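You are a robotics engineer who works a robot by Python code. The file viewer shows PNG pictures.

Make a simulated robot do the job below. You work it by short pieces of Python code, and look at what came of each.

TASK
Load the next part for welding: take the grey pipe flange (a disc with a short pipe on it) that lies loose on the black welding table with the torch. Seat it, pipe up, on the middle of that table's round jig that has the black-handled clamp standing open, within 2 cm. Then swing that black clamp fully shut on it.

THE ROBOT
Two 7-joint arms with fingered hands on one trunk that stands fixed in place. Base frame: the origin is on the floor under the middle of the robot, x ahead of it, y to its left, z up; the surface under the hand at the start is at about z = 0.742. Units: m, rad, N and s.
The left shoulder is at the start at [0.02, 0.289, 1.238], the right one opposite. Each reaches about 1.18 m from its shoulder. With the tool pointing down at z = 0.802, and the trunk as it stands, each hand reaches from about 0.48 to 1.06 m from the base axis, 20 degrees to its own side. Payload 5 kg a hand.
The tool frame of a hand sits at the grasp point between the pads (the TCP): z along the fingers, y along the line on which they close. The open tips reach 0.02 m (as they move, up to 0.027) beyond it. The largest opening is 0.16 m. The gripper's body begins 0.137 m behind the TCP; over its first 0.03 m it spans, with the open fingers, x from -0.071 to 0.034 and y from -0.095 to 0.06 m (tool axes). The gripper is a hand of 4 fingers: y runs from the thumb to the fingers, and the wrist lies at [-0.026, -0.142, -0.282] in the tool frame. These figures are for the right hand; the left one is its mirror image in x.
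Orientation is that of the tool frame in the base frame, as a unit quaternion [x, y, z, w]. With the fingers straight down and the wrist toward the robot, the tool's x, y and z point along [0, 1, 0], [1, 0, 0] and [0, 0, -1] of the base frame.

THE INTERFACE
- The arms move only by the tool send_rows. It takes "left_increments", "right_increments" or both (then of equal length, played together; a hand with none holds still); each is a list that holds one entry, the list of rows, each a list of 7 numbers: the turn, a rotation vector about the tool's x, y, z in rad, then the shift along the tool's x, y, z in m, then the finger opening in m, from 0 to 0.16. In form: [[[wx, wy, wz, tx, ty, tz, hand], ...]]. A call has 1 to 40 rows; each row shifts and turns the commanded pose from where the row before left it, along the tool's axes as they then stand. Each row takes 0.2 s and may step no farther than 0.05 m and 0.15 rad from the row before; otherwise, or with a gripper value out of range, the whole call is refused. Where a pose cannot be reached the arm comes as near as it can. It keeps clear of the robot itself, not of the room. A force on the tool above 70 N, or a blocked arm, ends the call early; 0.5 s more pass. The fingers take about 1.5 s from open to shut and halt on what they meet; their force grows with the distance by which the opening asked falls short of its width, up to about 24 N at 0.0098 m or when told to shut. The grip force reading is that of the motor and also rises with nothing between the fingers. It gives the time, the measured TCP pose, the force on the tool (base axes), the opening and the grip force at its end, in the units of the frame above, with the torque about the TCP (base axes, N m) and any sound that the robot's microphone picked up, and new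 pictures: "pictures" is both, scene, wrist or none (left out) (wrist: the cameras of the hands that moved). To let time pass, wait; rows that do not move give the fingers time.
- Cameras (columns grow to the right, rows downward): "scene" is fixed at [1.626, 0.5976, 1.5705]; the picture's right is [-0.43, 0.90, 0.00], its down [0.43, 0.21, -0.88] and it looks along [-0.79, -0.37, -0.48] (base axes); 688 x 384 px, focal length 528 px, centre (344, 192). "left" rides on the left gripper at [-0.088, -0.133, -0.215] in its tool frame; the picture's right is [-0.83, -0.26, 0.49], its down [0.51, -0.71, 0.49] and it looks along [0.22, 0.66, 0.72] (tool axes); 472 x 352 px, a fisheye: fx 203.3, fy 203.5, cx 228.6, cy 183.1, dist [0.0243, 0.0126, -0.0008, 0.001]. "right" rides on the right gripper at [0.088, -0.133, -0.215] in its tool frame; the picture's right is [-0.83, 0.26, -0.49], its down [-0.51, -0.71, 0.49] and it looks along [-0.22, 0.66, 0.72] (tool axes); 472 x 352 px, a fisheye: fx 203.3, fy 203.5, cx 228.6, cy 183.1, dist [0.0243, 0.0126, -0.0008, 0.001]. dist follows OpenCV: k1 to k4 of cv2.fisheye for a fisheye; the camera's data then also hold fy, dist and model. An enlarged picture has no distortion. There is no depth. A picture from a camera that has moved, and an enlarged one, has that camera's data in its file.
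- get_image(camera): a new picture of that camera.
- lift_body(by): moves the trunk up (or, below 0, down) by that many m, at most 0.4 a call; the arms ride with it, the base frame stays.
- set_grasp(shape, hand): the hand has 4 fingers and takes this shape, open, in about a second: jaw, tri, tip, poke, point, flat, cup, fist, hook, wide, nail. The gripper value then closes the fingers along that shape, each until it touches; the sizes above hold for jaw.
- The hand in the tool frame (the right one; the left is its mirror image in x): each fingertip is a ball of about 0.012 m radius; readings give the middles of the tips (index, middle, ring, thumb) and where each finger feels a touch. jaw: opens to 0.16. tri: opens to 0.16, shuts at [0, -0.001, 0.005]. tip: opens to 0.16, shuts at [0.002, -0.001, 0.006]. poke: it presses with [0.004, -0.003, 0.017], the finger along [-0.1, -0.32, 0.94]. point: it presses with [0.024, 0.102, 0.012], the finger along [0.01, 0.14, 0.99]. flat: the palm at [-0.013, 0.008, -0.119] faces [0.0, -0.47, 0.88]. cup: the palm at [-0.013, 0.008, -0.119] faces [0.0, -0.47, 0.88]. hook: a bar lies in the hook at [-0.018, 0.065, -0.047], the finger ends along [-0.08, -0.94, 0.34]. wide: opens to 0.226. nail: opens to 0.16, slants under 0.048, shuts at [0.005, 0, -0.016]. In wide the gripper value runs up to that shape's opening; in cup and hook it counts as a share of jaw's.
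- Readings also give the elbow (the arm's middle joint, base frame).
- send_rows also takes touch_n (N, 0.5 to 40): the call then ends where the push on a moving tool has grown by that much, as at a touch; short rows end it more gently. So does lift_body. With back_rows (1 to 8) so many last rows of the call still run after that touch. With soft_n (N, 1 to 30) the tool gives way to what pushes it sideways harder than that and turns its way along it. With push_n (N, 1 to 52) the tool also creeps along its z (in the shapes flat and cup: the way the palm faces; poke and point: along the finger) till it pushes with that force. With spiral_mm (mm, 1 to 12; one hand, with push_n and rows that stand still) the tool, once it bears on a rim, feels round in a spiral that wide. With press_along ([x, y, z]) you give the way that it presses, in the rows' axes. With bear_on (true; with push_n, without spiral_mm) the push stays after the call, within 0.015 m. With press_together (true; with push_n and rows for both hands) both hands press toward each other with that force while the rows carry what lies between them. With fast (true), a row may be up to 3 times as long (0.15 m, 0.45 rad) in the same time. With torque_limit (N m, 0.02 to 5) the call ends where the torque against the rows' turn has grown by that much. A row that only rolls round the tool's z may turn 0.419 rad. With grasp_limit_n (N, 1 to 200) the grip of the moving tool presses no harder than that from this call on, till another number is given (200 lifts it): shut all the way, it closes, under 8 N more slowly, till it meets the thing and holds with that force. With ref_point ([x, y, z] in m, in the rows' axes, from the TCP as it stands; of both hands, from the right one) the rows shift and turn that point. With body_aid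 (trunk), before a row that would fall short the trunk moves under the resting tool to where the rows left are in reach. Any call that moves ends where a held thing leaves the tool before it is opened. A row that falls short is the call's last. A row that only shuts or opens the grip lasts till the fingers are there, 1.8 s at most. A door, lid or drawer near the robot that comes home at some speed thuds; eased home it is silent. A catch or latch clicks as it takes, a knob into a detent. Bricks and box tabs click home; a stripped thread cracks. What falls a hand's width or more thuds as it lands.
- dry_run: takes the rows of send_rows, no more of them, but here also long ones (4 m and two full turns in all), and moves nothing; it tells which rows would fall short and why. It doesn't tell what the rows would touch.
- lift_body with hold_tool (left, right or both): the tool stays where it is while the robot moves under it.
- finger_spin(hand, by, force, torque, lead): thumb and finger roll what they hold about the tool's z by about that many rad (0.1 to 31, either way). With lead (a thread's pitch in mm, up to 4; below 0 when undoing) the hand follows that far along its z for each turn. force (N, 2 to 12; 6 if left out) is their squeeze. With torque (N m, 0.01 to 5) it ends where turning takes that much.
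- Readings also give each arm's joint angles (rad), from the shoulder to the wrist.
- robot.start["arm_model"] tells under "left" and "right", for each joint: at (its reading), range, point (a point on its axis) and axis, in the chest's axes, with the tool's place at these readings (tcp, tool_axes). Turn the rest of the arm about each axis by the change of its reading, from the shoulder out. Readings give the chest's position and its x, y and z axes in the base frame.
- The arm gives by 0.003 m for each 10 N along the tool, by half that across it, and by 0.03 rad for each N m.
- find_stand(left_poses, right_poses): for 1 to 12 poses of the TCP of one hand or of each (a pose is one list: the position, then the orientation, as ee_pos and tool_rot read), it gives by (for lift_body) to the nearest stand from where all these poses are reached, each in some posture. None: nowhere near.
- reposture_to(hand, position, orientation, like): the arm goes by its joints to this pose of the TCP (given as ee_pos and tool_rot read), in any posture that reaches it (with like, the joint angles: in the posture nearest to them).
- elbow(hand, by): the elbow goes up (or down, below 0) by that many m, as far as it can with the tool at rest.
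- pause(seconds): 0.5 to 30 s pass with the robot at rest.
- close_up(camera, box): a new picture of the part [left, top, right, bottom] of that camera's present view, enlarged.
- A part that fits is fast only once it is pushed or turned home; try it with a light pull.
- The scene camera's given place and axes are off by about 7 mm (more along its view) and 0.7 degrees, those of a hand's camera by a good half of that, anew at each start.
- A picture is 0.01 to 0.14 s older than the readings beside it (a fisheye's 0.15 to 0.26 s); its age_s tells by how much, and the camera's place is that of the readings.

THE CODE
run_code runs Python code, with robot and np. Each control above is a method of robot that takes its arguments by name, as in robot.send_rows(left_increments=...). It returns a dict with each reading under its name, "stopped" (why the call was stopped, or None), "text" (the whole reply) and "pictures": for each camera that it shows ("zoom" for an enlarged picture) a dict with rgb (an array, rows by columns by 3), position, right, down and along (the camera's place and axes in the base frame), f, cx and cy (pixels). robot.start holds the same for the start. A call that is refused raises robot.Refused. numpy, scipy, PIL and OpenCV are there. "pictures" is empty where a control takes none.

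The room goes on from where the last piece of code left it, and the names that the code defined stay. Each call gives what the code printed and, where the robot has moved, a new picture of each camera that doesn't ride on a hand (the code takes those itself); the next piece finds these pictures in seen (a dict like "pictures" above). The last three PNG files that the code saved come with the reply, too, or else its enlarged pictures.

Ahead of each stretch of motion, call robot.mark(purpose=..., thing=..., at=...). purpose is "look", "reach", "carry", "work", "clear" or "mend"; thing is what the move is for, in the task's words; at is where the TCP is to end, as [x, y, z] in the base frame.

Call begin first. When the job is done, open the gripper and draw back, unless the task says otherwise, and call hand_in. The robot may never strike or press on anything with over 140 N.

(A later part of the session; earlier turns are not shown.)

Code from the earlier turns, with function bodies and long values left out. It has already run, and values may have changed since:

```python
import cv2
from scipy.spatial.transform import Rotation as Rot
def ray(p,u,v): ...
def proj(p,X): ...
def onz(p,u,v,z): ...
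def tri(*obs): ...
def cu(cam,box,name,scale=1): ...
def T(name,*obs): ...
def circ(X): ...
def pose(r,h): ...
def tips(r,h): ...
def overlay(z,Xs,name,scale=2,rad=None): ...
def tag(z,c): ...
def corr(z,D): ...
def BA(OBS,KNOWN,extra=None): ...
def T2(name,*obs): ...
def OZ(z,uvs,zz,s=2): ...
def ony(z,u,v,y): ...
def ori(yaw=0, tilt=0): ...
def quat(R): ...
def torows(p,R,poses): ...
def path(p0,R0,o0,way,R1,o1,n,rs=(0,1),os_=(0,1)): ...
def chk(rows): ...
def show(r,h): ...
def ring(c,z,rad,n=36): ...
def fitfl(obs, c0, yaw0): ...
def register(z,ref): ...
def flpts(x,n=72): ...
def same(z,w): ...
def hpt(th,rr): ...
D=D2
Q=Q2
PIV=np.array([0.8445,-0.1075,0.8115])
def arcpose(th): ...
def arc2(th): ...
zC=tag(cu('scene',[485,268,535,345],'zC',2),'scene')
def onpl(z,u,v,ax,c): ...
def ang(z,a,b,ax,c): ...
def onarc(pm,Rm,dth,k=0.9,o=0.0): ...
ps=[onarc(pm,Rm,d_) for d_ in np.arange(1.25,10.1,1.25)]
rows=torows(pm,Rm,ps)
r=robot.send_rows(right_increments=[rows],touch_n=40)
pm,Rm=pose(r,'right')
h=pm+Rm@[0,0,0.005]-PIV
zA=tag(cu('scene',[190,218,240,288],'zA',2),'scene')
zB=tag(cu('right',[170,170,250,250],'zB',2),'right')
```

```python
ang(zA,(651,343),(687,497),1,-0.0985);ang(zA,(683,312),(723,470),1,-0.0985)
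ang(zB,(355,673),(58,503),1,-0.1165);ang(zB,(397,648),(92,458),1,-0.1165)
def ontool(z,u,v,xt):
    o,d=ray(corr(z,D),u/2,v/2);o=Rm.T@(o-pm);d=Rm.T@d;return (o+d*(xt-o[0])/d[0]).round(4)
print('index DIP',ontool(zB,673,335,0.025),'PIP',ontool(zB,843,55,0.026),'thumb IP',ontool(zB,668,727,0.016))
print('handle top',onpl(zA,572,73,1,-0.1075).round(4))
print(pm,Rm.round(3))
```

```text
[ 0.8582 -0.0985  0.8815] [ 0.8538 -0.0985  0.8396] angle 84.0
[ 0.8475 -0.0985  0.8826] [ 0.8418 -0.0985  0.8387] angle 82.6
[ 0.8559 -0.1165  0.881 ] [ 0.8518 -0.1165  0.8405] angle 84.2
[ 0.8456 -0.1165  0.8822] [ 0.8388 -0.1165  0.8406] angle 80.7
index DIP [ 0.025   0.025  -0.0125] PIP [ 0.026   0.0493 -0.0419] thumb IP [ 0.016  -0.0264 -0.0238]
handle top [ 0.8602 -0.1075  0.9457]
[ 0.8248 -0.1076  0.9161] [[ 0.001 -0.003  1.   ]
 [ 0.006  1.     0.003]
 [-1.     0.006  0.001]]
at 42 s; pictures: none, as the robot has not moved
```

```python
Rh=ori(90,83);hp=hpt(83,0.107)+[0.001,0,0];hp[1]=-0.1095
g2=hp-Rh@[0,0.002,-0.025];print(g2)
robot.mark(purpose='mend',thing='black clamp handle',at=g2.round(4).tolist())
ps=[(pm,Rm,0.045)]+path(pm,Rm,0.045,[g2+[0,0,-0.001]],Rh,0.045,5)
ps+=[(ps[-1][0],Rh,0.0),(ps[-1][0],Rh,0.0)]
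rows=torows(pm,Rm,ps);chk(rows)
r=robot.send_rows(right_increments=[rows]);show(r,'right');cR=ps[-1]
zA=tag(cu('scene',[175,205,245,290],'zA',2),'scene')
zB=tag(cu('right',[170,160,260,250],'zB',2),'right')
```

```text
[ 0.88335367 -0.1115      0.9146557 ]
rows 8 max step 0.0147 max turn 0.031
{'stopped': None, 'clock': 46.3, 'right_ee_pos': [0.8833, -0.1112, 0.9138], 'right_tool_rot': [0.004, 0.748, 0.001, 0.663], 'right_ft_force': [0.3, 0.2, 0.2], 'right_mean force': [0.31, 1.16, -0.01], 'right_wrist_torque': [0.17, 0.07, -0.02], 'right_opening': 0.0, 'right_finger_force': 23.4, 'right_shape': 'jaw', 'right_fingertips': [[0.0109, 0.0089, 0.0067], [-0.0195, 0.0023, 0.0035], [-0.0479, 0.0054, 0.0001], [0.0002, -0.0098, 0.0033]], 'right_touch': [[0.0122, 0.0101, -0.0169], None, None, [0.0009, -0.0046, -0.01]], 'right_joint angles': [1.71, 0.506, 0.705, 1.642, -0.906, 0.791, -1.881], 'right_elbow': [0.4246, -0.4863, 1.2732], "right joints allow a turn about the tool's z of": [6.283, -1.396]}
zA (384, 688, 3) 2383.1 949.4 -58.7
zB (472, 472, 3) 1010.1 309.4 118.6
at 46 s; pictures: scene, zA.png, zB.png
```

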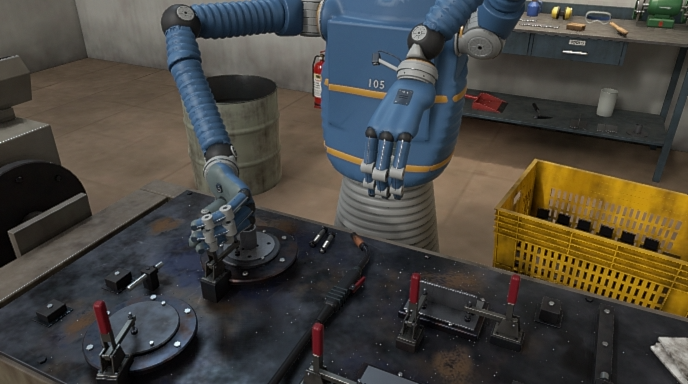

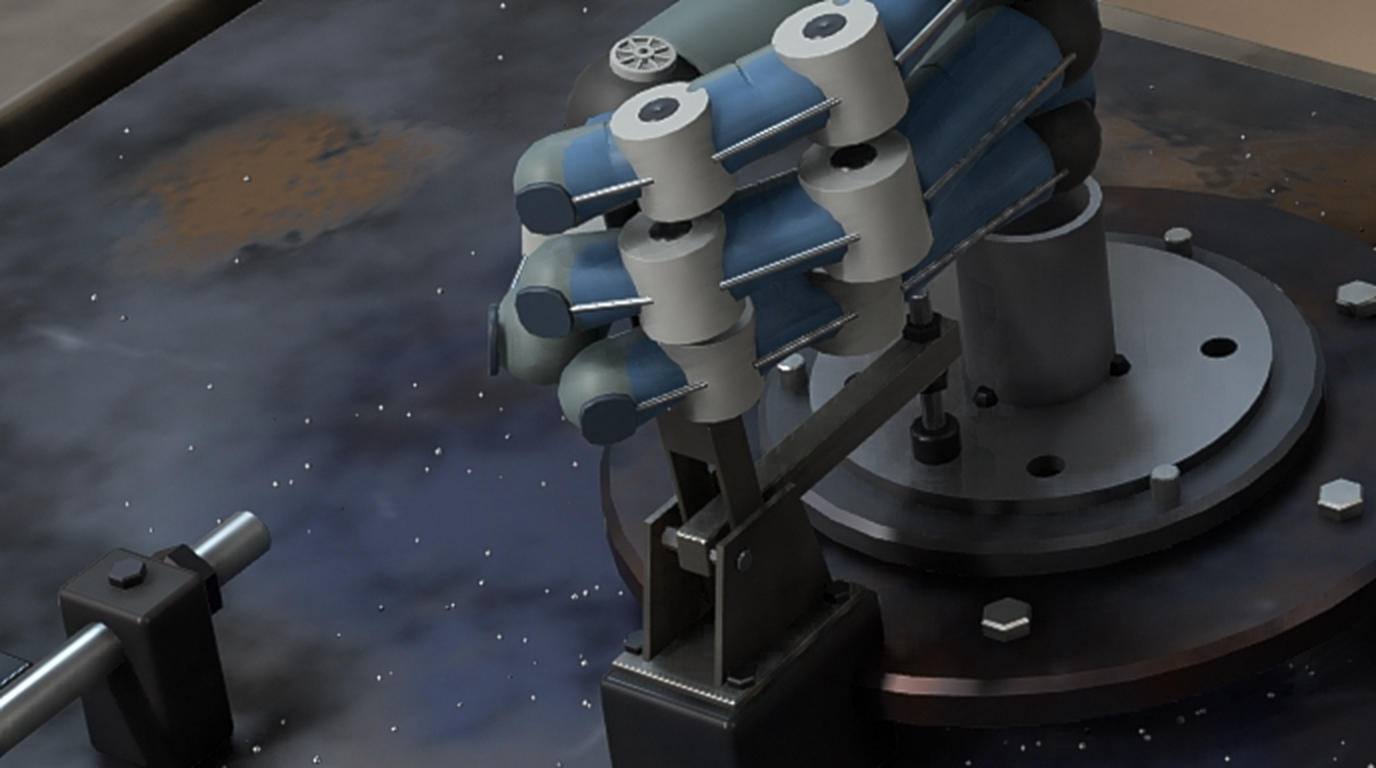

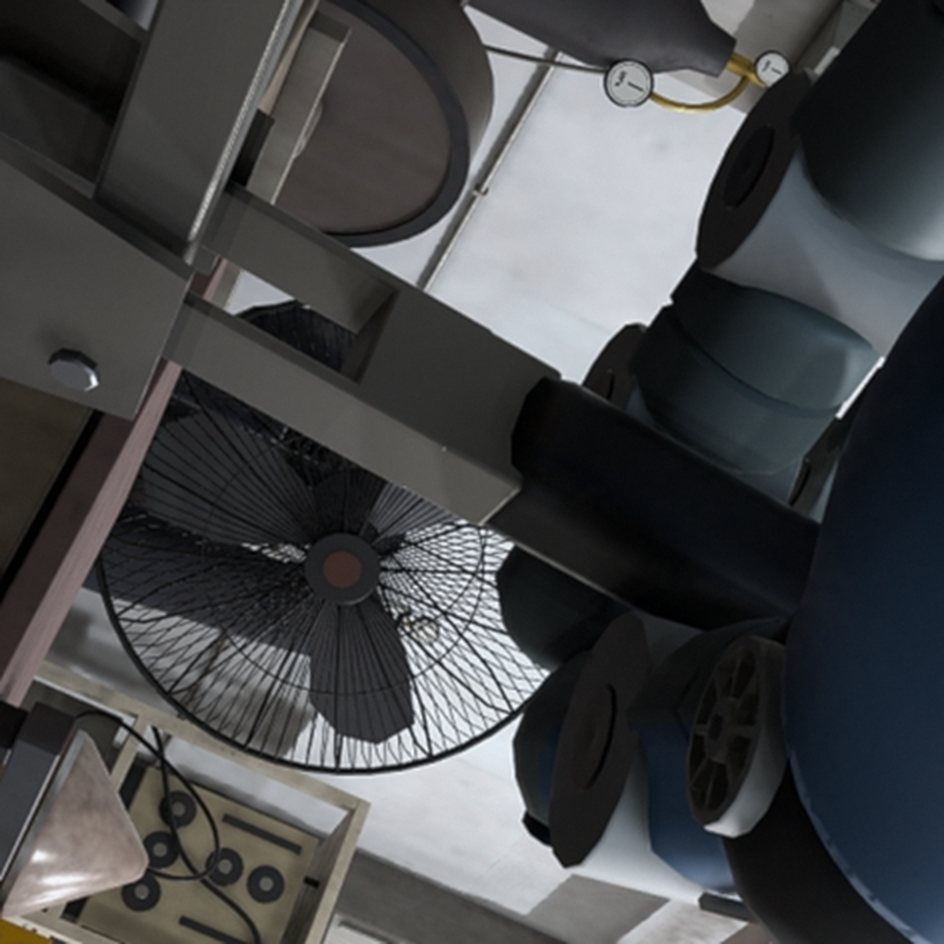

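```python
robot.mark(purpose='work',thing='black clamp handle',at=(cR[0]+[-0.02,0,0.001]).round(4).tolist())
ps=[(cR[0]+np.array([-0.0025,0,0.0002])*i,ori(90,83+0.4*i),0.0) for i in range(1,9)]
rows=torows(cR[0],cR[1],ps);chk(rows)
r=robot.send_rows(right_increments=[rows],touch_n=45);show(r,'right');print(r['text'][-400:]);print([k for k in r if not k.startswith(('left','right'))])
cR=ps[-1];print(cR[0])
zA=tag(cu('scene',[190,218,240,288],'zA',2),'scene')
zB=tag(cu('right',[170,160,260,250],'zB',2),'right')
```

```text
rows 8 max step 0.0025 max turn 0.007
Traceback (most recent call last):
  File "code36", line 5, in <module>
    r=robot.send_rows(right_increments=[rows],touch_n=45);show(r,'right');print(r['text'][-400:]);print([k for k in r if not k.startswith(('left','right'))])
Refused: 45 is not a number from 0.5 to 40
at 46 s; pictures: none, as the robot has not moved
```

```python
r=robot.send_rows(right_increments=[rows],touch_n=40);show(r,'right');print(r['text'][-400:]);print([k for k in r if not k.startswith(('left','right'))])
cR=ps[-1];print(cR[0])
zA=tag(cu('scene',[190,218,240,288],'zA',2),'scene')
zB=tag(cu('right',[170,160,260,250],'zB',2),'right')
```

```text
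{'stopped': None, 'clock': 48.4, 'right_ee_pos': [0.8751, -0.1131, 0.9162], 'right_tool_rot': [0.006, 0.728, 0.001, 0.686], 'right_ft_force': [25.4, 3.5, -3.4], 'right_wrist_torque': [0.16, -0.21, -0.13], 'right_opening': 0.0, 'right_finger_force': 23.8, 'right_shape': 'jaw', 'right_fingertips': [[0.0114, 0.0095, 0.0067], [-0.0195, 0.0023, 0.0035], [-0.0479, 0.0054, 0.0001], [0.0001, -0.0104, 0.0045]], 'right_touch': [[0.0132, 0.0124, -0.0146], None, None, [0.0005, -0.0054, -0.0105]], 'right_joint angles': [1.693, 0.513, 0.698, 1.669, -0.925, 0.873, -1.925], 'right_elbow': [0.4208, -0.4914, 1.2644], "right joints allow a turn about the tool's z of": [6.283, -1.396]}
24, -0.0146], -, -, [0.0005, -0.0054, -0.0105]]
right_joint angles: [1.693, 0.513, 0.698, 1.669, -0.925, 0.873, -1.925]
right_elbow: [0.4208, -0.4914, 1.2644]
right joints allow a turn about the tool's z of: [6.283, -1.396]
trunk travel left (down, up): [-0.243, 0.447]
chest position: [0.013, 0.0002, 1.2406]
chest axes: [[0.9999, 0.0003, -0.0103], [-0.0003, 1.0, -0.0004], [0.0103, 0.0004, 0.9999]]
['stopped', 'text', 'clock', 'trunk travel left (down, up)', 'chest position', 'chest axes', 'pictures']
[ 0.86335367 -0.1115      0.9152557 ]
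zA (384, 688, 3) 2893.8 1051.7 -142.6
zB (472, 472, 3) 1010.1 309.4 118.6
at 48 s; pictures: scene, zA.png, zB.png
```

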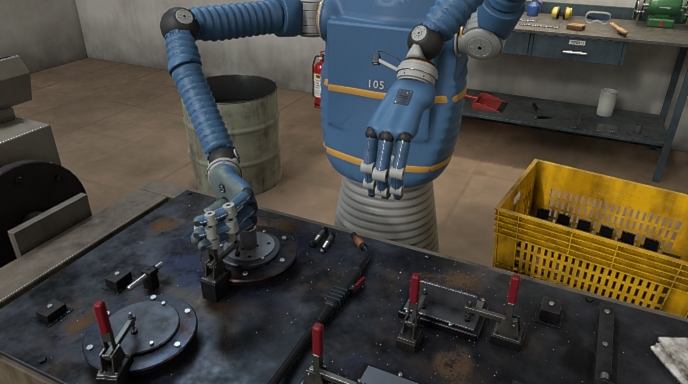

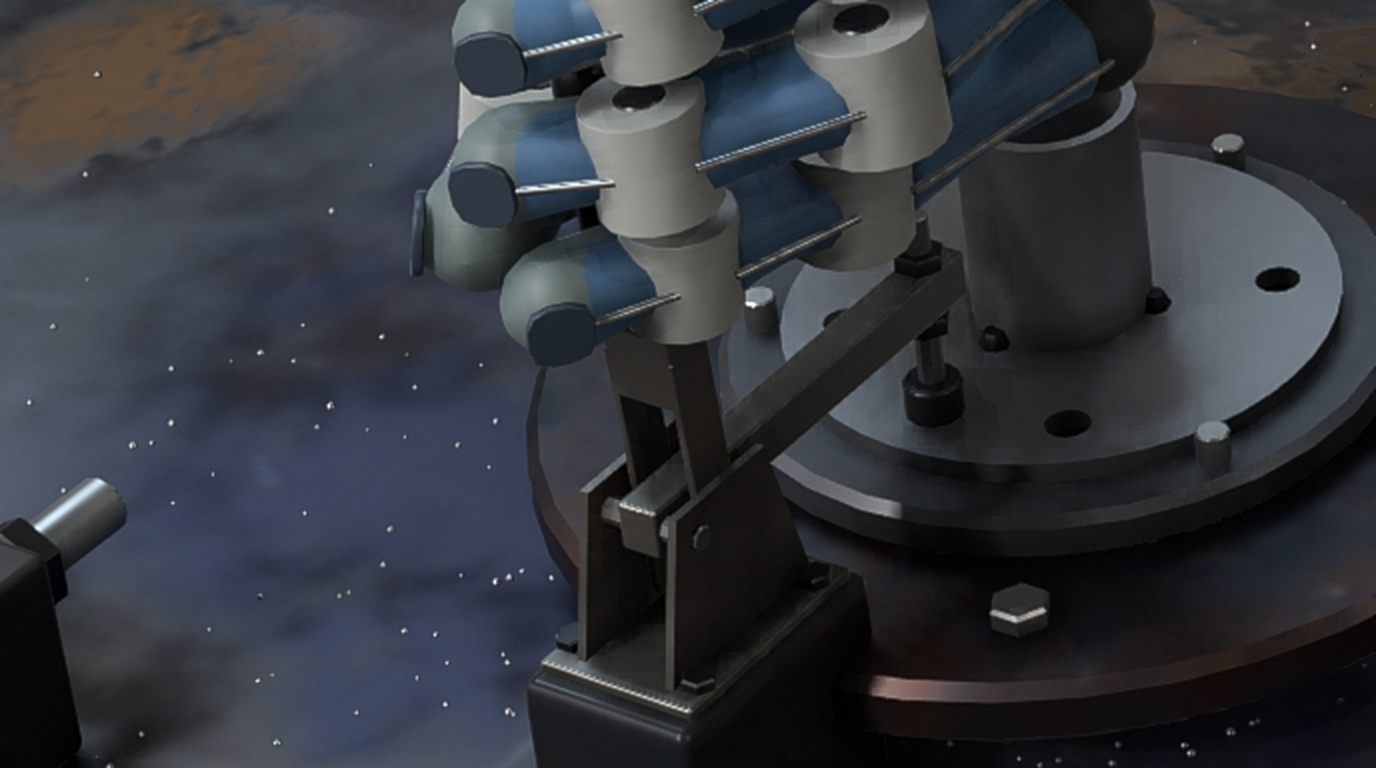

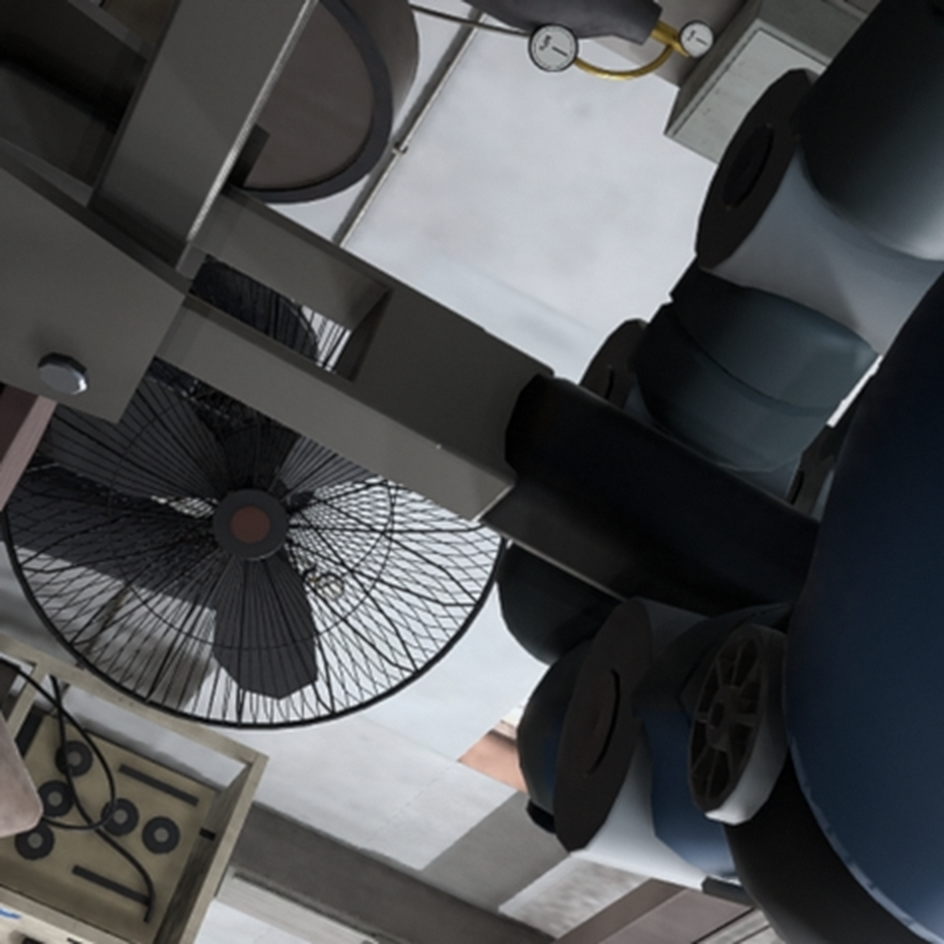

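```python
zA25=zA
ps=[(cR[0]+np.array([-0.0015,0,0.0])*i,ori(90,86.2+0.2*i),0.0) for i in range(1,8)]
rows=torows(cR[0],cR[1],ps);chk(rows)
r=robot.send_rows(right_increments=[rows],touch_n=28);show(r,'right');print(r['text'][-300:]);print([k for k in r if not k.startswith(('left','right'))])
cR=ps[-1];print(cR[0])
zA=tag(cu('scene',[190,218,240,288],'zA',2),'scene')
zB=tag(cu('right',[170,160,260,250],'zB',2),'right')
```

```text
rows 7 max step 0.0015 max turn 0.003
{'stopped': None, 'clock': 50.0, 'right_ee_pos': [0.8715, -0.115, 0.9163], 'right_tool_rot': [0.01, 0.719, -0.001, 0.695], 'right_ft_force': [41.6, 5.5, -5.9], 'right_wrist_torque': [0.11, -0.22, -0.27], 'right_opening': 0.0, 'right_finger_force': 24.3, 'right_shape': 'jaw', 'right_fingertips': [[0.0104, 0.0128, 0.0086], [-0.0187, 0.0038, 0.0053], [-0.0479, 0.0054, 0.0001], [0.0008, -0.0106, 0.0044]], 'right_touch': [[0.0116, 0.0127, -0.0132], [-0.0186, 0.0117, -0.0104], None, [0.0007, -0.0051, -0.0118]], 'right_joint angles': [1.684, 0.513, 0.695, 1.681, -0.923, 0.915, -1.955], 'right_elbow': [0.421, -0.4894, 1.2609], "right joints allow a turn about the tool's z of": [6.283, -1.396]}
.923, 0.915, -1.955]
right_elbow: [0.421, -0.4894, 1.2609]
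right joints allow a turn about the tool's z of: [6.283, -1.396]
trunk travel left (down, up): [-0.243, 0.447]
chest position: [0.014, 0.0011, 1.2405]
chest axes: [[0.9999, 0.0002, -0.0119], [-0.0002, 1.0, -0.0004], [0.0119, 0.0004, 0.9999]]
['stopped', 'text', 'clock', 'trunk travel left (down, up)', 'chest position', 'chest axes', 'pictures']
[ 0.85285367 -0.1115      0.9152557 ]
zA (384, 688, 3) 2893.8 1051.7 -142.6
zB (472, 472, 3) 1010.1 309.4 118.6
at 50 s; pictures: scene, zA.png, zB.png
```

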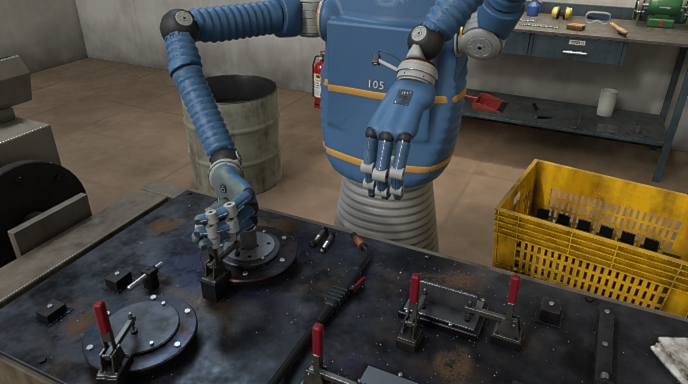

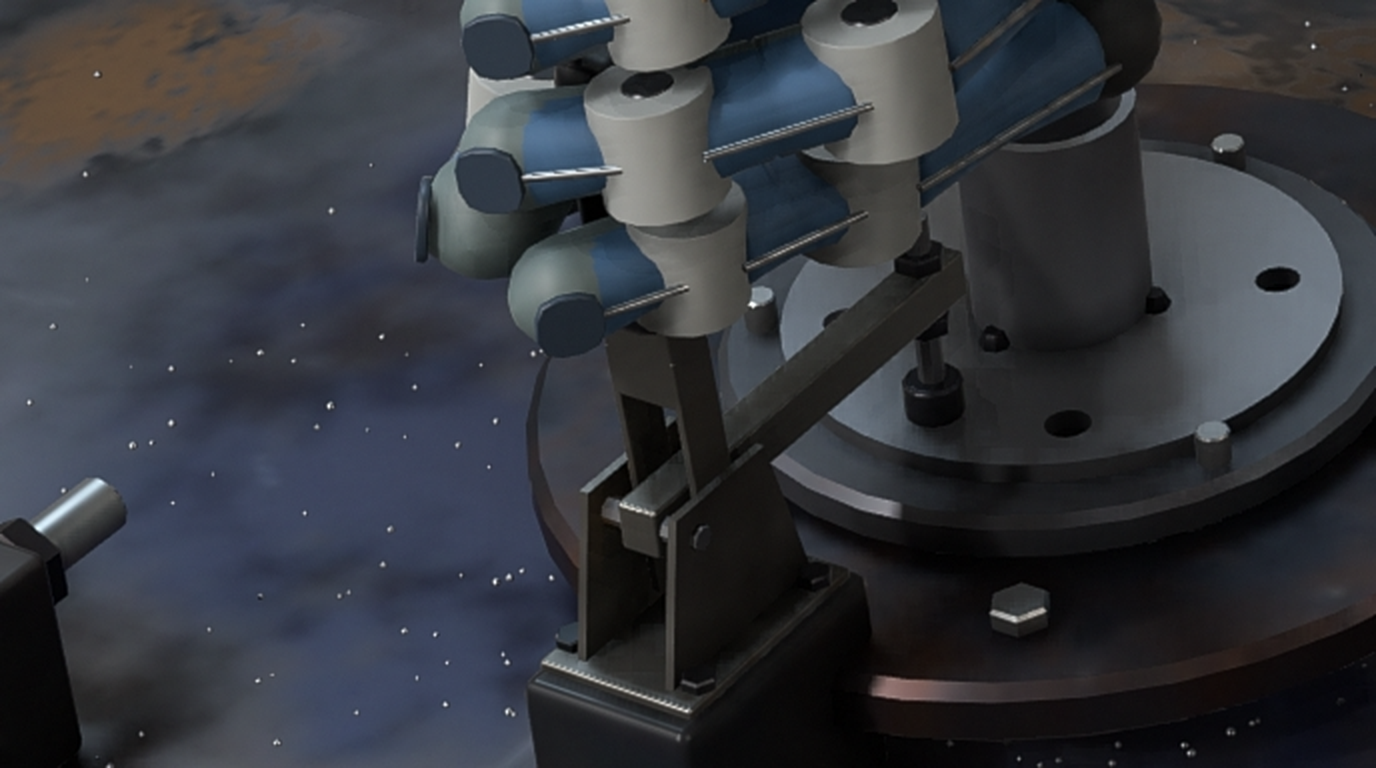

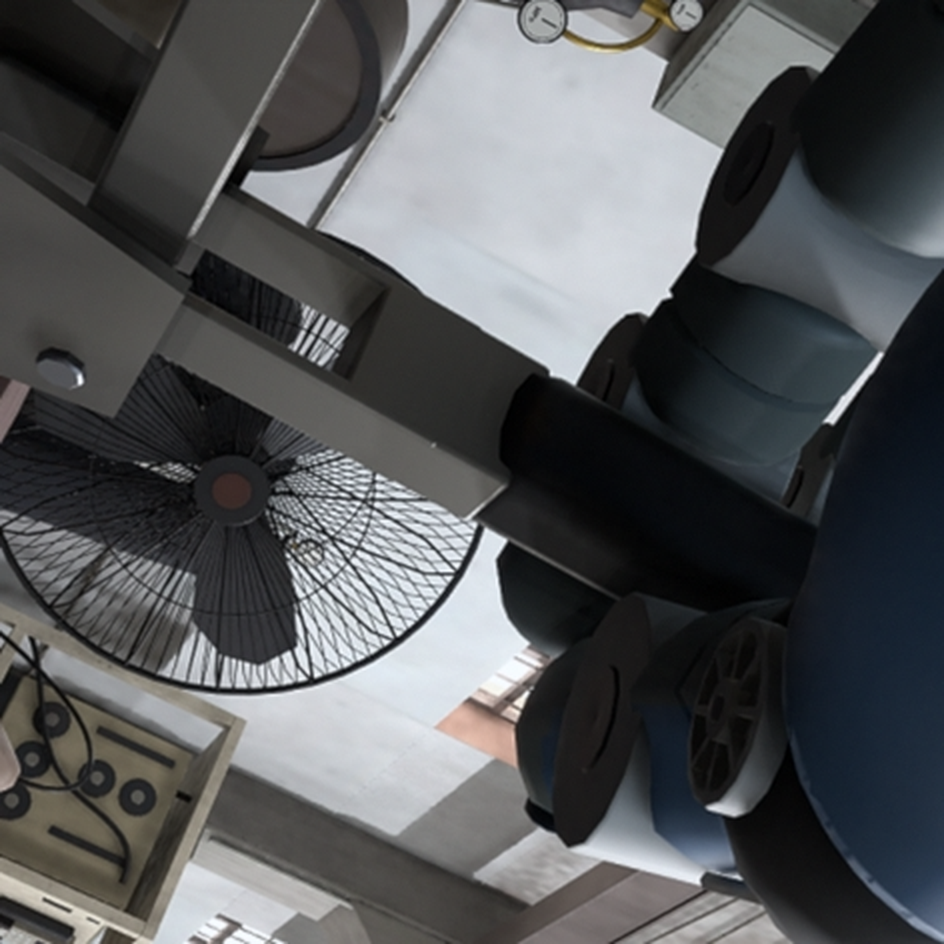

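```python
zA42=zA
def shift(a,b,box):
    l,t,rr,bb=[int(v/2) for v in box]
    A=cv2.GaussianBlur(cv2.cvtColor(a['rgb'],cv2.COLOR_RGB2GRAY).astype(np.float32),(0,0),0.8);B=cv2.GaussianBlur(cv2.cvtColor(b['rgb'],cv2.COLOR_RGB2GRAY).astype(np.float32),(0,0),0.8)
    W=np.array([[1,0,l],[0,1,t]],np.float32)
    try: cc,W=cv2.findTransformECC(A[t:bb,l:rr],B,W,cv2.MOTION_TRANSLATION,(3,200,1e-7),None,1)
    except Exception as e: return None
    return ((W[:,2]-[l,t])/a['f']*1.25*1000).round(3),round(cc,3)
BX=dict(pad=(896,355,972,432),armtip=(935,245,975,305),hole=(1035,403,1100,443),hole2=(1248,262,1308,298),rim=(880,435,1060,485),hex=(980,575,1060,642),pin=(1205,128,1252,172),strap=(602,350,725,440),tack=(972,320,1015,356))
for k,b in BX.items(): print(k,shift(zA25,zA42,b))
zE=tag(cu('scene',[85,296,145,380],'zE',2),'scene')
zF=tag(cu('scene',[390,268,435,350],'zF',2),'scene')
zG=tag(cu('scene',[215,240,255,262],'zG',2),'scene')
```

```text
pad (array([0.009, 0.039]), 0.997)
armtip (array([0.046, 0.058]), 0.992)
hole (array([ 0.002, -0.005]), 0.997)
hole2 (array([-0.013, -0.001]), 1.0)
rim (array([0.122, 0.054]), 0.996)
hex (array([-0.024, -0.016]), 0.997)
pin (array([ 0.012, -0.005]), 1.0)
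strap (array([ 0.225, -0.183]), 0.994)
tack (array([-0.012,  0.024]), 0.998)
zE (384, 688, 3) 2411.5 1390.9 -475.4
zF (384, 688, 3) 2470.3 23.2 -355.9
zG (384, 688, 3) 8440.3 2088.0 -752.0
at 50 s; pictures: zE.png, zF.png, zG.png
```

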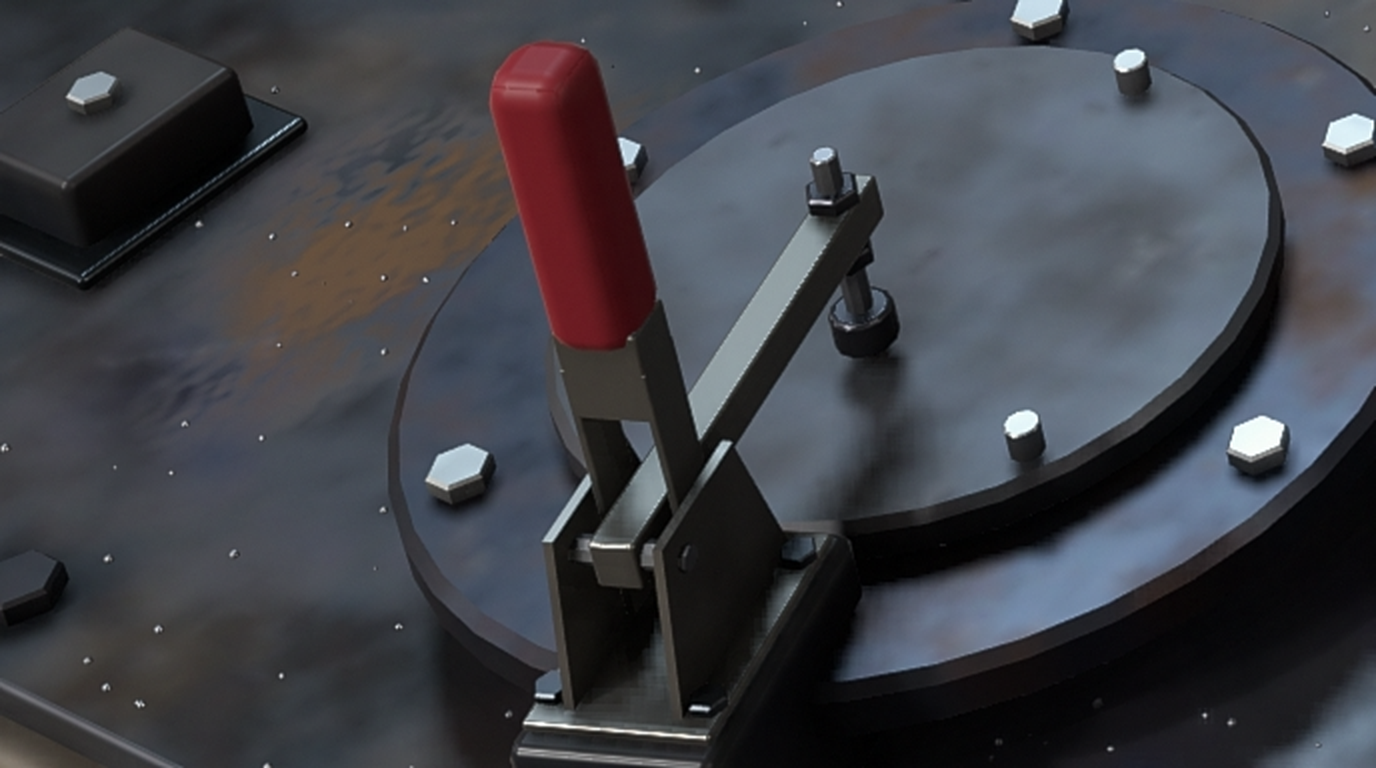

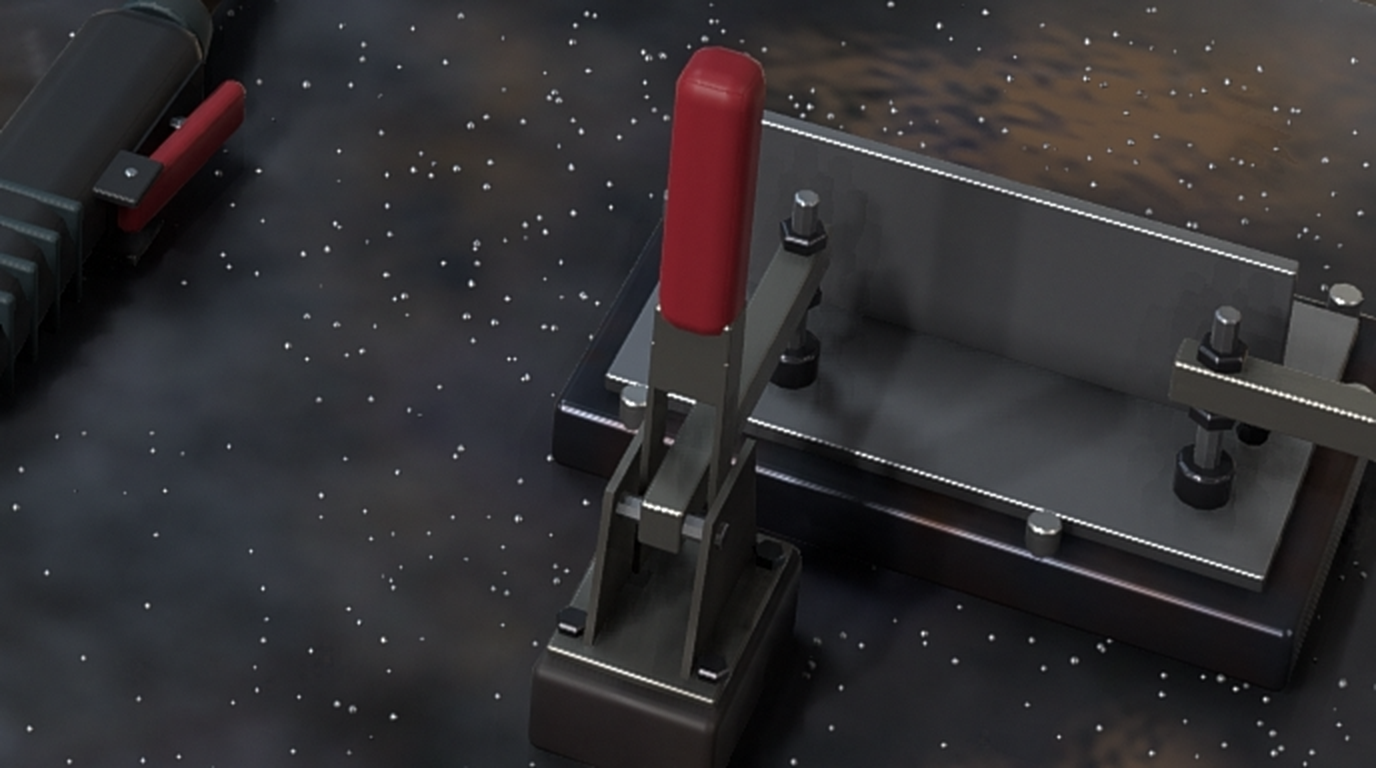

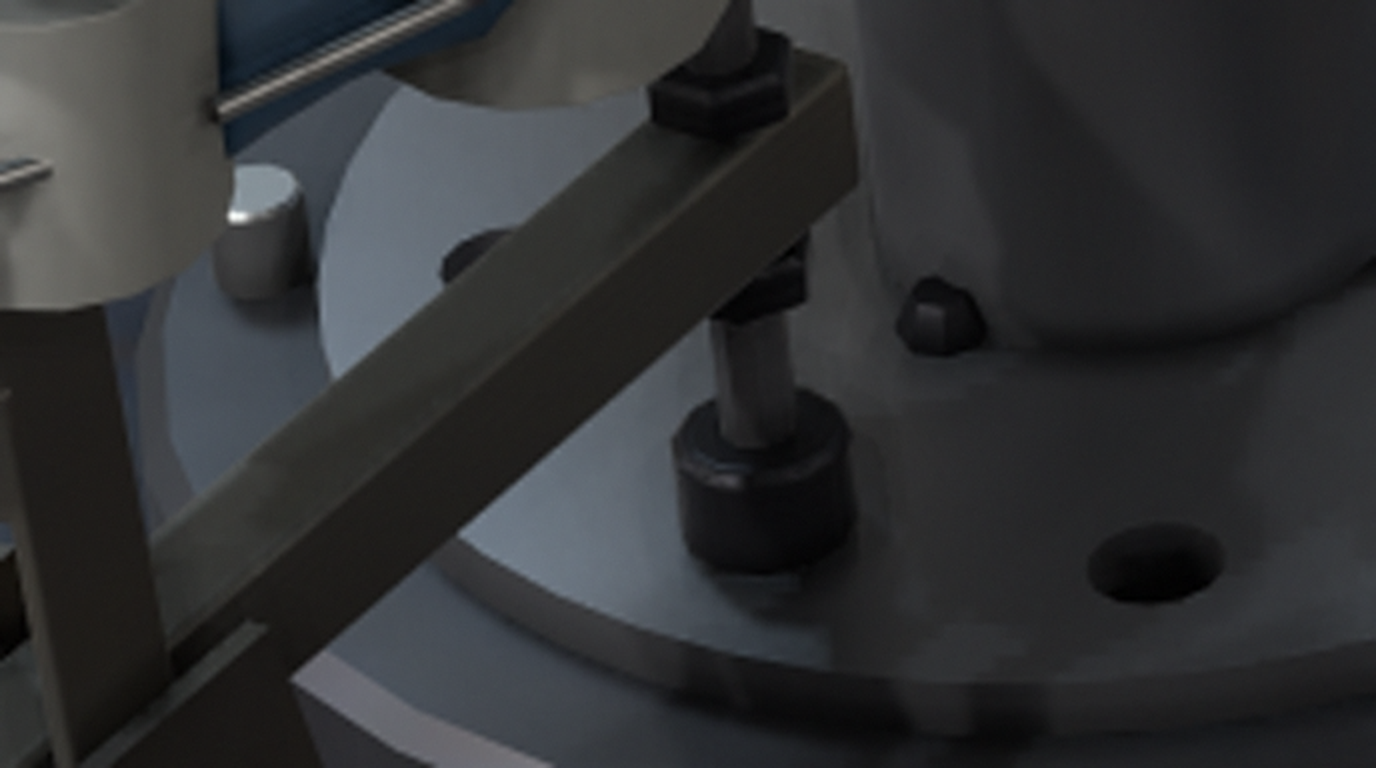

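```python
p=tag(robot.get_image(camera='right')['pictures']['right'],'right')
uv=proj(corr(p,D),[0.759,-0.1075,0.803])[0];print(uv)
zH=tag(cu('right',[int(uv[0]-20),int(uv[1]-20),int(uv[0]+20),int(uv[1]+20)],'zH',2),'right')
uv=proj(corr(p,D),[0.80,-0.1075,0.83])[0];print(uv)
zI=tag(cu('right',[int(uv[0]-50),int(uv[1]-50),int(uv[0]+50),int(uv[1]+50)],'zI',2),'right')
pl=tag(robot.get_image(camera='left')['pictures']['left'],'left')
uv=proj(corr(pl,D),[0.81,-0.1075,0.84])[0];print(uv)
zJ=tag(cu('left',[int(uv[0]-30),int(uv[1]-30),int(uv[0]+30),int(uv[1]+30)],'zJ',2),'left')
```

```text
[183.12570031 114.62698964]
zH (472, 472, 3) 1760.7 661.7 877.3
[194.81867554 158.91416507]
zI (472, 472, 3) 875.4 402.5 357.7
[348.97602679 119.92852027]
zJ (472, 472, 3) 969.6 -458.0 615.6
at 50 s; pictures: zH.png, zI.png, zJ.png
```

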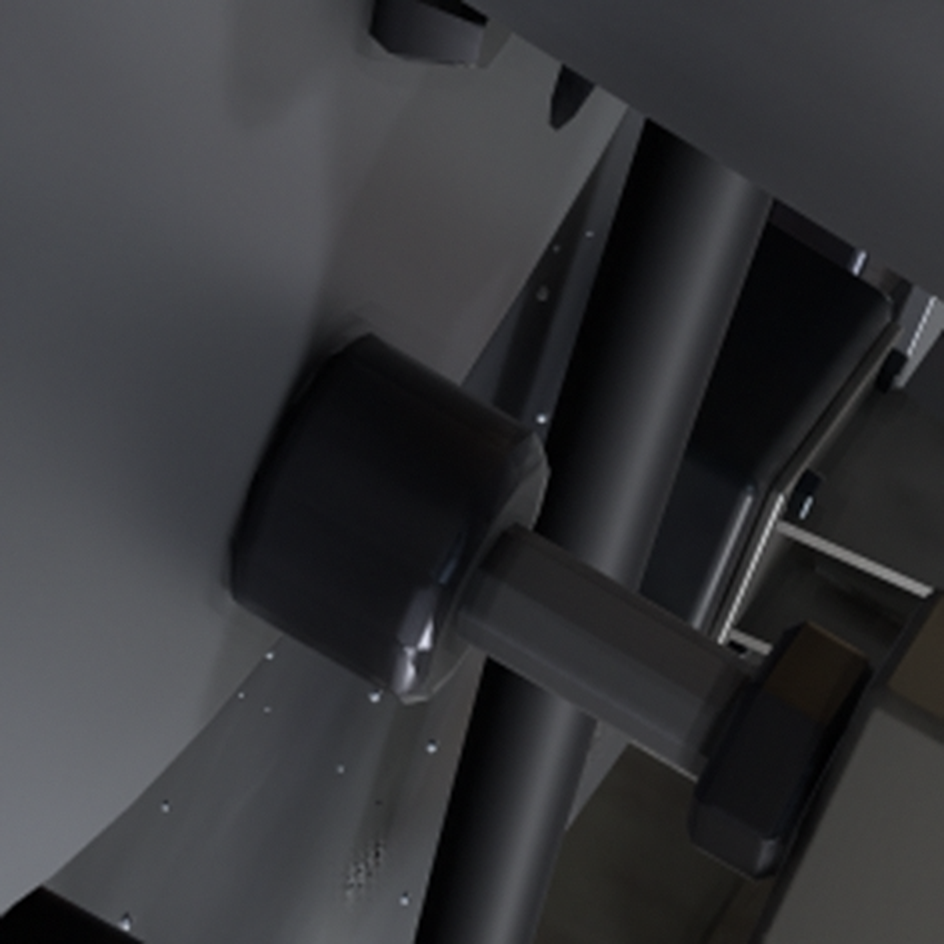

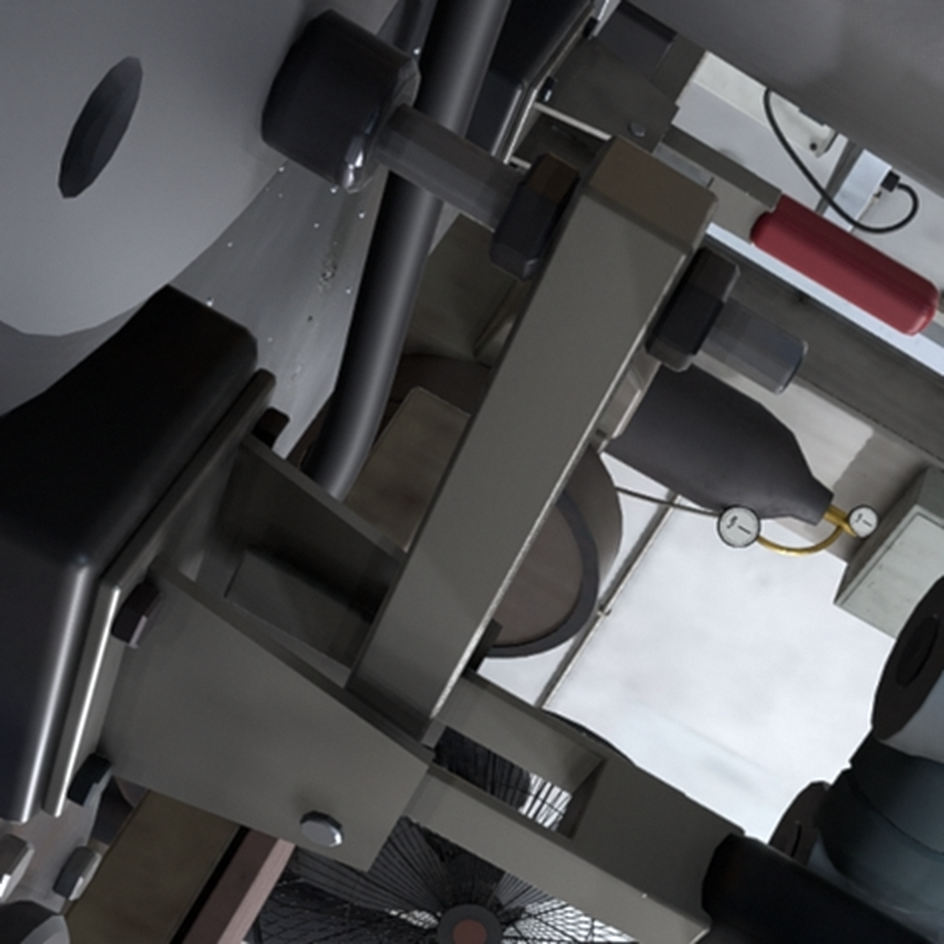

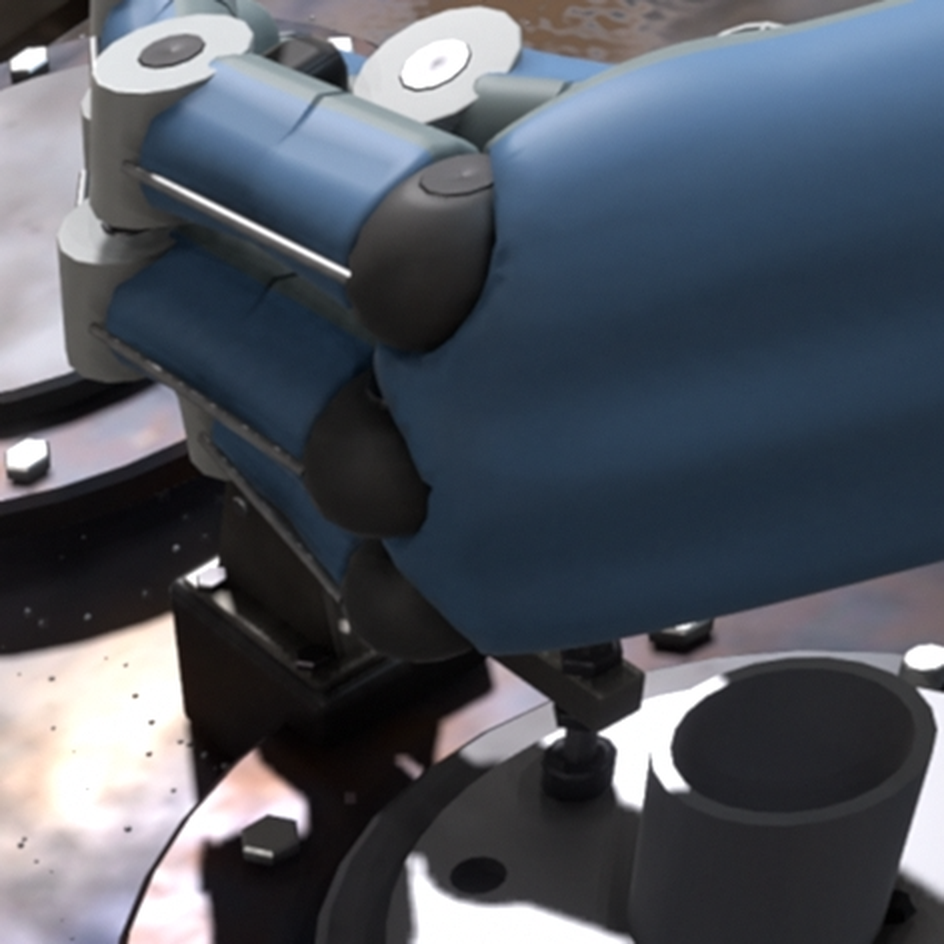

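```python
from scipy.ndimage import map_coordinates
def edge(z,a,b,w=3.0,n=40):
    G=cv2.GaussianBlur(z['rgb'].astype(np.float32),(0,0),0.7);a=np.array(a)/2.;b=np.array(b)/2.
    t=(b-a)/np.linalg.norm(b-a);nn=np.array([-t[1],t[0]]);ss=np.arange(-w,w+.01,.1);out=[]
    for u in np.linspace(0.05,0.95,n):
        c=a+(b-a)*u;pts_=c+ss[:,None]*nn
        v=np.stack([map_coordinates(G[...,k],[pts_[:,1]-.5,pts_[:,0]-.5],order=3) for k in range(3)],1)
        gmag=np.linalg.norm(np.gradient(v,axis=0),axis=1);out.append((u,ss[np.argmax(gmag)]))
    out=np.array(out);keep=np.ones(n,bool)
    for _ in range(4):
        k=np.polyfit(out[keep,0],out[keep,1],1);e=out[:,1]-np.polyval(k,out[:,0]);keep=np.abs(e)<max(0.2,2*np.std(e[keep]))
    return (a+nn*k[1])*2,(b+nn*(k[0]+k[1]))*2,round(float(np.std(e[keep])),2)
def angp(name,z,a,b,p0,az,lat):
    # vertical plane through p0 (+lat sideways), horizontal direction az (outward)
    a,b,sd=edge(z,a,b);h=np.array([np.cos(az),np.sin(az),0]);n=np.array([-h[1],h[0],0]);P_=[]
    for uv in(a,b):
        o,d=ray(corr(z,D),uv[0]/2,uv[1]/2);X=o+d*((p0+n*lat-o)@n)/(d@n);P_.append(np.array([(X-p0)@h,X[2]]))
    d=P_[0]-P_[1];print(name,P_[0].round(4),P_[1].round(4),'angle',np.degrees(np.arctan2(d[1],d[0])).round(2),sd)
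pb=np.array([0.8561,-0.1076,0])
angp('blk strap in',zI,(700,905),(440,768),pb,0,-0.009)
angp('blk strap out',zI,(680,935),(420,815),pb,0,-0.009)
angp('blk strap far',zI,(730,825),(485,682),pb,0,0.009)
angp('blk arm bottom',zI,(355,682),(583,191),pb,0,-0.005)
angp('blk arm top',zI,(448,700),(560,505),pb,0,-0.005)
angp('base plate',zI,(45,805),(108,590),pb,0,-0.02)
angp('blk scene',zA42,(709,340),(728,462),pb,0,0.009)
angp('blk scene',zA42,(607,345),(627,450),pb,0,-0.009)
angp('blk arm scene',zA42,(775,458),(960,297),pb,0,0.005)
j2=circ([Q['j2h%d'%i] for i in range(1,6)])[0];az=np.radians(20)
pr=np.r_[j2,0];print(j2,np.degrees(np.arctan2(*(Q['spin'][:2]-j2)[::-1])))
angp('red2 strap',zE,(664,305),(699,438),pr,az,0.009)
angp('red2 strap',zE,(555,350),(590,472),pr,az,-0.009)
angp('red2 grip',zE,(493,110),(549,320),pr,az,-0.009)
angp('red2 arm',zE,(708,447),(882,216),pr,az,0.005)
pc=np.array([0.708,0.557,0])
angp('red3 strap',zC,(667,365),(644,505),pc,np.pi/2,-0.009)
angp('red3 grip',zC,(696,115),(663,320),pc,np.pi/2,-0.009)
angp('red3 arm',zC,(600,527),(300,447),pc,np.pi/2,-0.005)
```

```text
blk strap in [-0.0159  0.8761] [-0.0164  0.8381] angle 89.16 1.11
blk strap out [-0.0076  0.877 ] [-0.003   0.8392] angle 96.92 1.44
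blk strap far [-0.0112  0.8775] [-0.0139  0.8383] angle 86.09 0.49
blk arm bottom [-0.0187  0.8234] [-0.1029  0.8224] angle 0.7 0.08
blk arm top [-0.0246  0.8346] [-0.0655  0.8339] angle 0.97 0.17
base plate [0.0181 0.7955] [-0.0341  0.7973] angle -1.97 1.02
blk scene [-0.0151  0.8715] [-0.0171  0.839 ] angle 86.43 0.15
blk scene [-0.0037  0.8717] [-0.0079  0.8426] angle 81.69 0.49
blk arm scene [-0.0357  0.8265] [-0.1041  0.8259] angle 0.5 0.18
[ 1.0483 -0.1474] 23.61709506746238
red2 strap [0.1027 0.8786] [0.1029 0.8426] angle 90.28 0.18
red2 strap [0.1132 0.8748] [0.1139 0.8422] angle 91.23 0.17
red2 grip [0.1117 0.9355] [0.1125 0.8821] angle 90.86 0.67
red2 arm [0.0961 0.8338] [0.0143 0.8203] angle 9.39 1.2
red3 strap [-0.0199  0.8503] [-0.0189  0.8131] angle 91.61 0.23
red3 grip [-0.0235  0.9133] [-0.0225  0.8613] angle 91.11 0.09
red3 arm [-0.0267  0.7986] [-0.09    0.7977] angle 0.84 0.16
at 50 s; pictures: none, as the robot has not moved
```

```python
ps=[(cR[0]+np.array([-0.0016,0,0.0])*i,ori(90,87.6+0.5*i),0.0) for i in range(1,8)]
rows=torows(cR[0],cR[1],ps);chk(rows)
r=robot.send_rows(right_increments=[rows],touch_n=23);show(r,'right');print(r['text'][-300:]);print([k for k in r if not k.startswith(('left','right'))])
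cR=ps[-1];print(cR[0])
zA=tag(cu('scene',[190,218,240,288],'zA',2),'scene')
for k,b in BX.items(): print(k,shift(zA42,zA,b))
zB=tag(cu('right',[170,160,260,250],'zB',2),'right')
```

```text
rows 7 max step 0.0016 max turn 0.009
{'stopped': "stopped in row 6 (right hand): the force on the tool changed by as much as was asked; the commanded pose now lies on the row's line, as far along as the tool got", 'clock': 51.6, 'right_ee_pos': [0.8624, -0.116, 0.9163], 'right_tool_rot': [0.012, 0.708, -0.008, 0.706], 'right_ft_force': [5.6, 2.5, -1.9], 'right_wrist_torque': [0.12, -0.03, -0.07], 'right_opening': 0.0, 'right_finger_force': 23.8, 'right_shape': 'jaw', 'right_fingertips': [[0.0113, 0.0132, 0.0076], [-0.0187, 0.0038, 0.0053], [-0.0479, 0.0054, 0.0001], [0.0009, -0.0097, 0.0041]], 'right_touch': [[0.0123, 0.0131, -0.0117], [-0.0163, 0.0084, -0.0073], None, [0.0004, -0.0034, -0.0107]], 'right_joint angles': [1.674, 0.508, 0.693, 1.688, -0.911, 0.955, -1.99], 'right_elbow': [0.4202, -0.4892, 1.2536], "right joints allow a turn about the tool's z of": [6.283, -1.396]}
.242, 0.448]
chest position: [0.0097, 0.0007, 1.2387]
chest axes: [[1.0, -0.0004, -0.0083], [0.0004, 1.0, -0.0004], [0.0083, 0.0004, 1.0]]
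stopped in row 6 (right hand): the force on the tool changed by as much as was asked; the commanded pose now lies on the row's line, as far along as the tool got
['stopped', 'text', 'clock', 'trunk travel left (down, up)', 'chest position', 'chest axes', 'stopped in row 6 (right hand)', 'pictures']
[ 0.84165367 -0.1115      0.9152557 ]
zA (384, 688, 3) 2893.8 1051.7 -142.6
pad (array([-0.074, -0.039]), 0.987)
armtip (array([-0.002, -0.076]), 0.992)
hole (array([-0.002, -0.059]), 0.998)
hole2 (array([-0.039,  0.02 ]), 0.999)
rim (array([0.245, 0.044]), 0.976)
hex (array([-0.184, -0.044]), 0.975)
pin (array([-0.004,  0.035]), 0.998)
strap (array([ 2.016, -2.19 ]), 0.904)
tack (array([ 0.117, -0.001]), 0.975)
zB (472, 472, 3) 1010.1 309.4 118.6
at 52 s; pictures: scene, zA.png, zB.png
```

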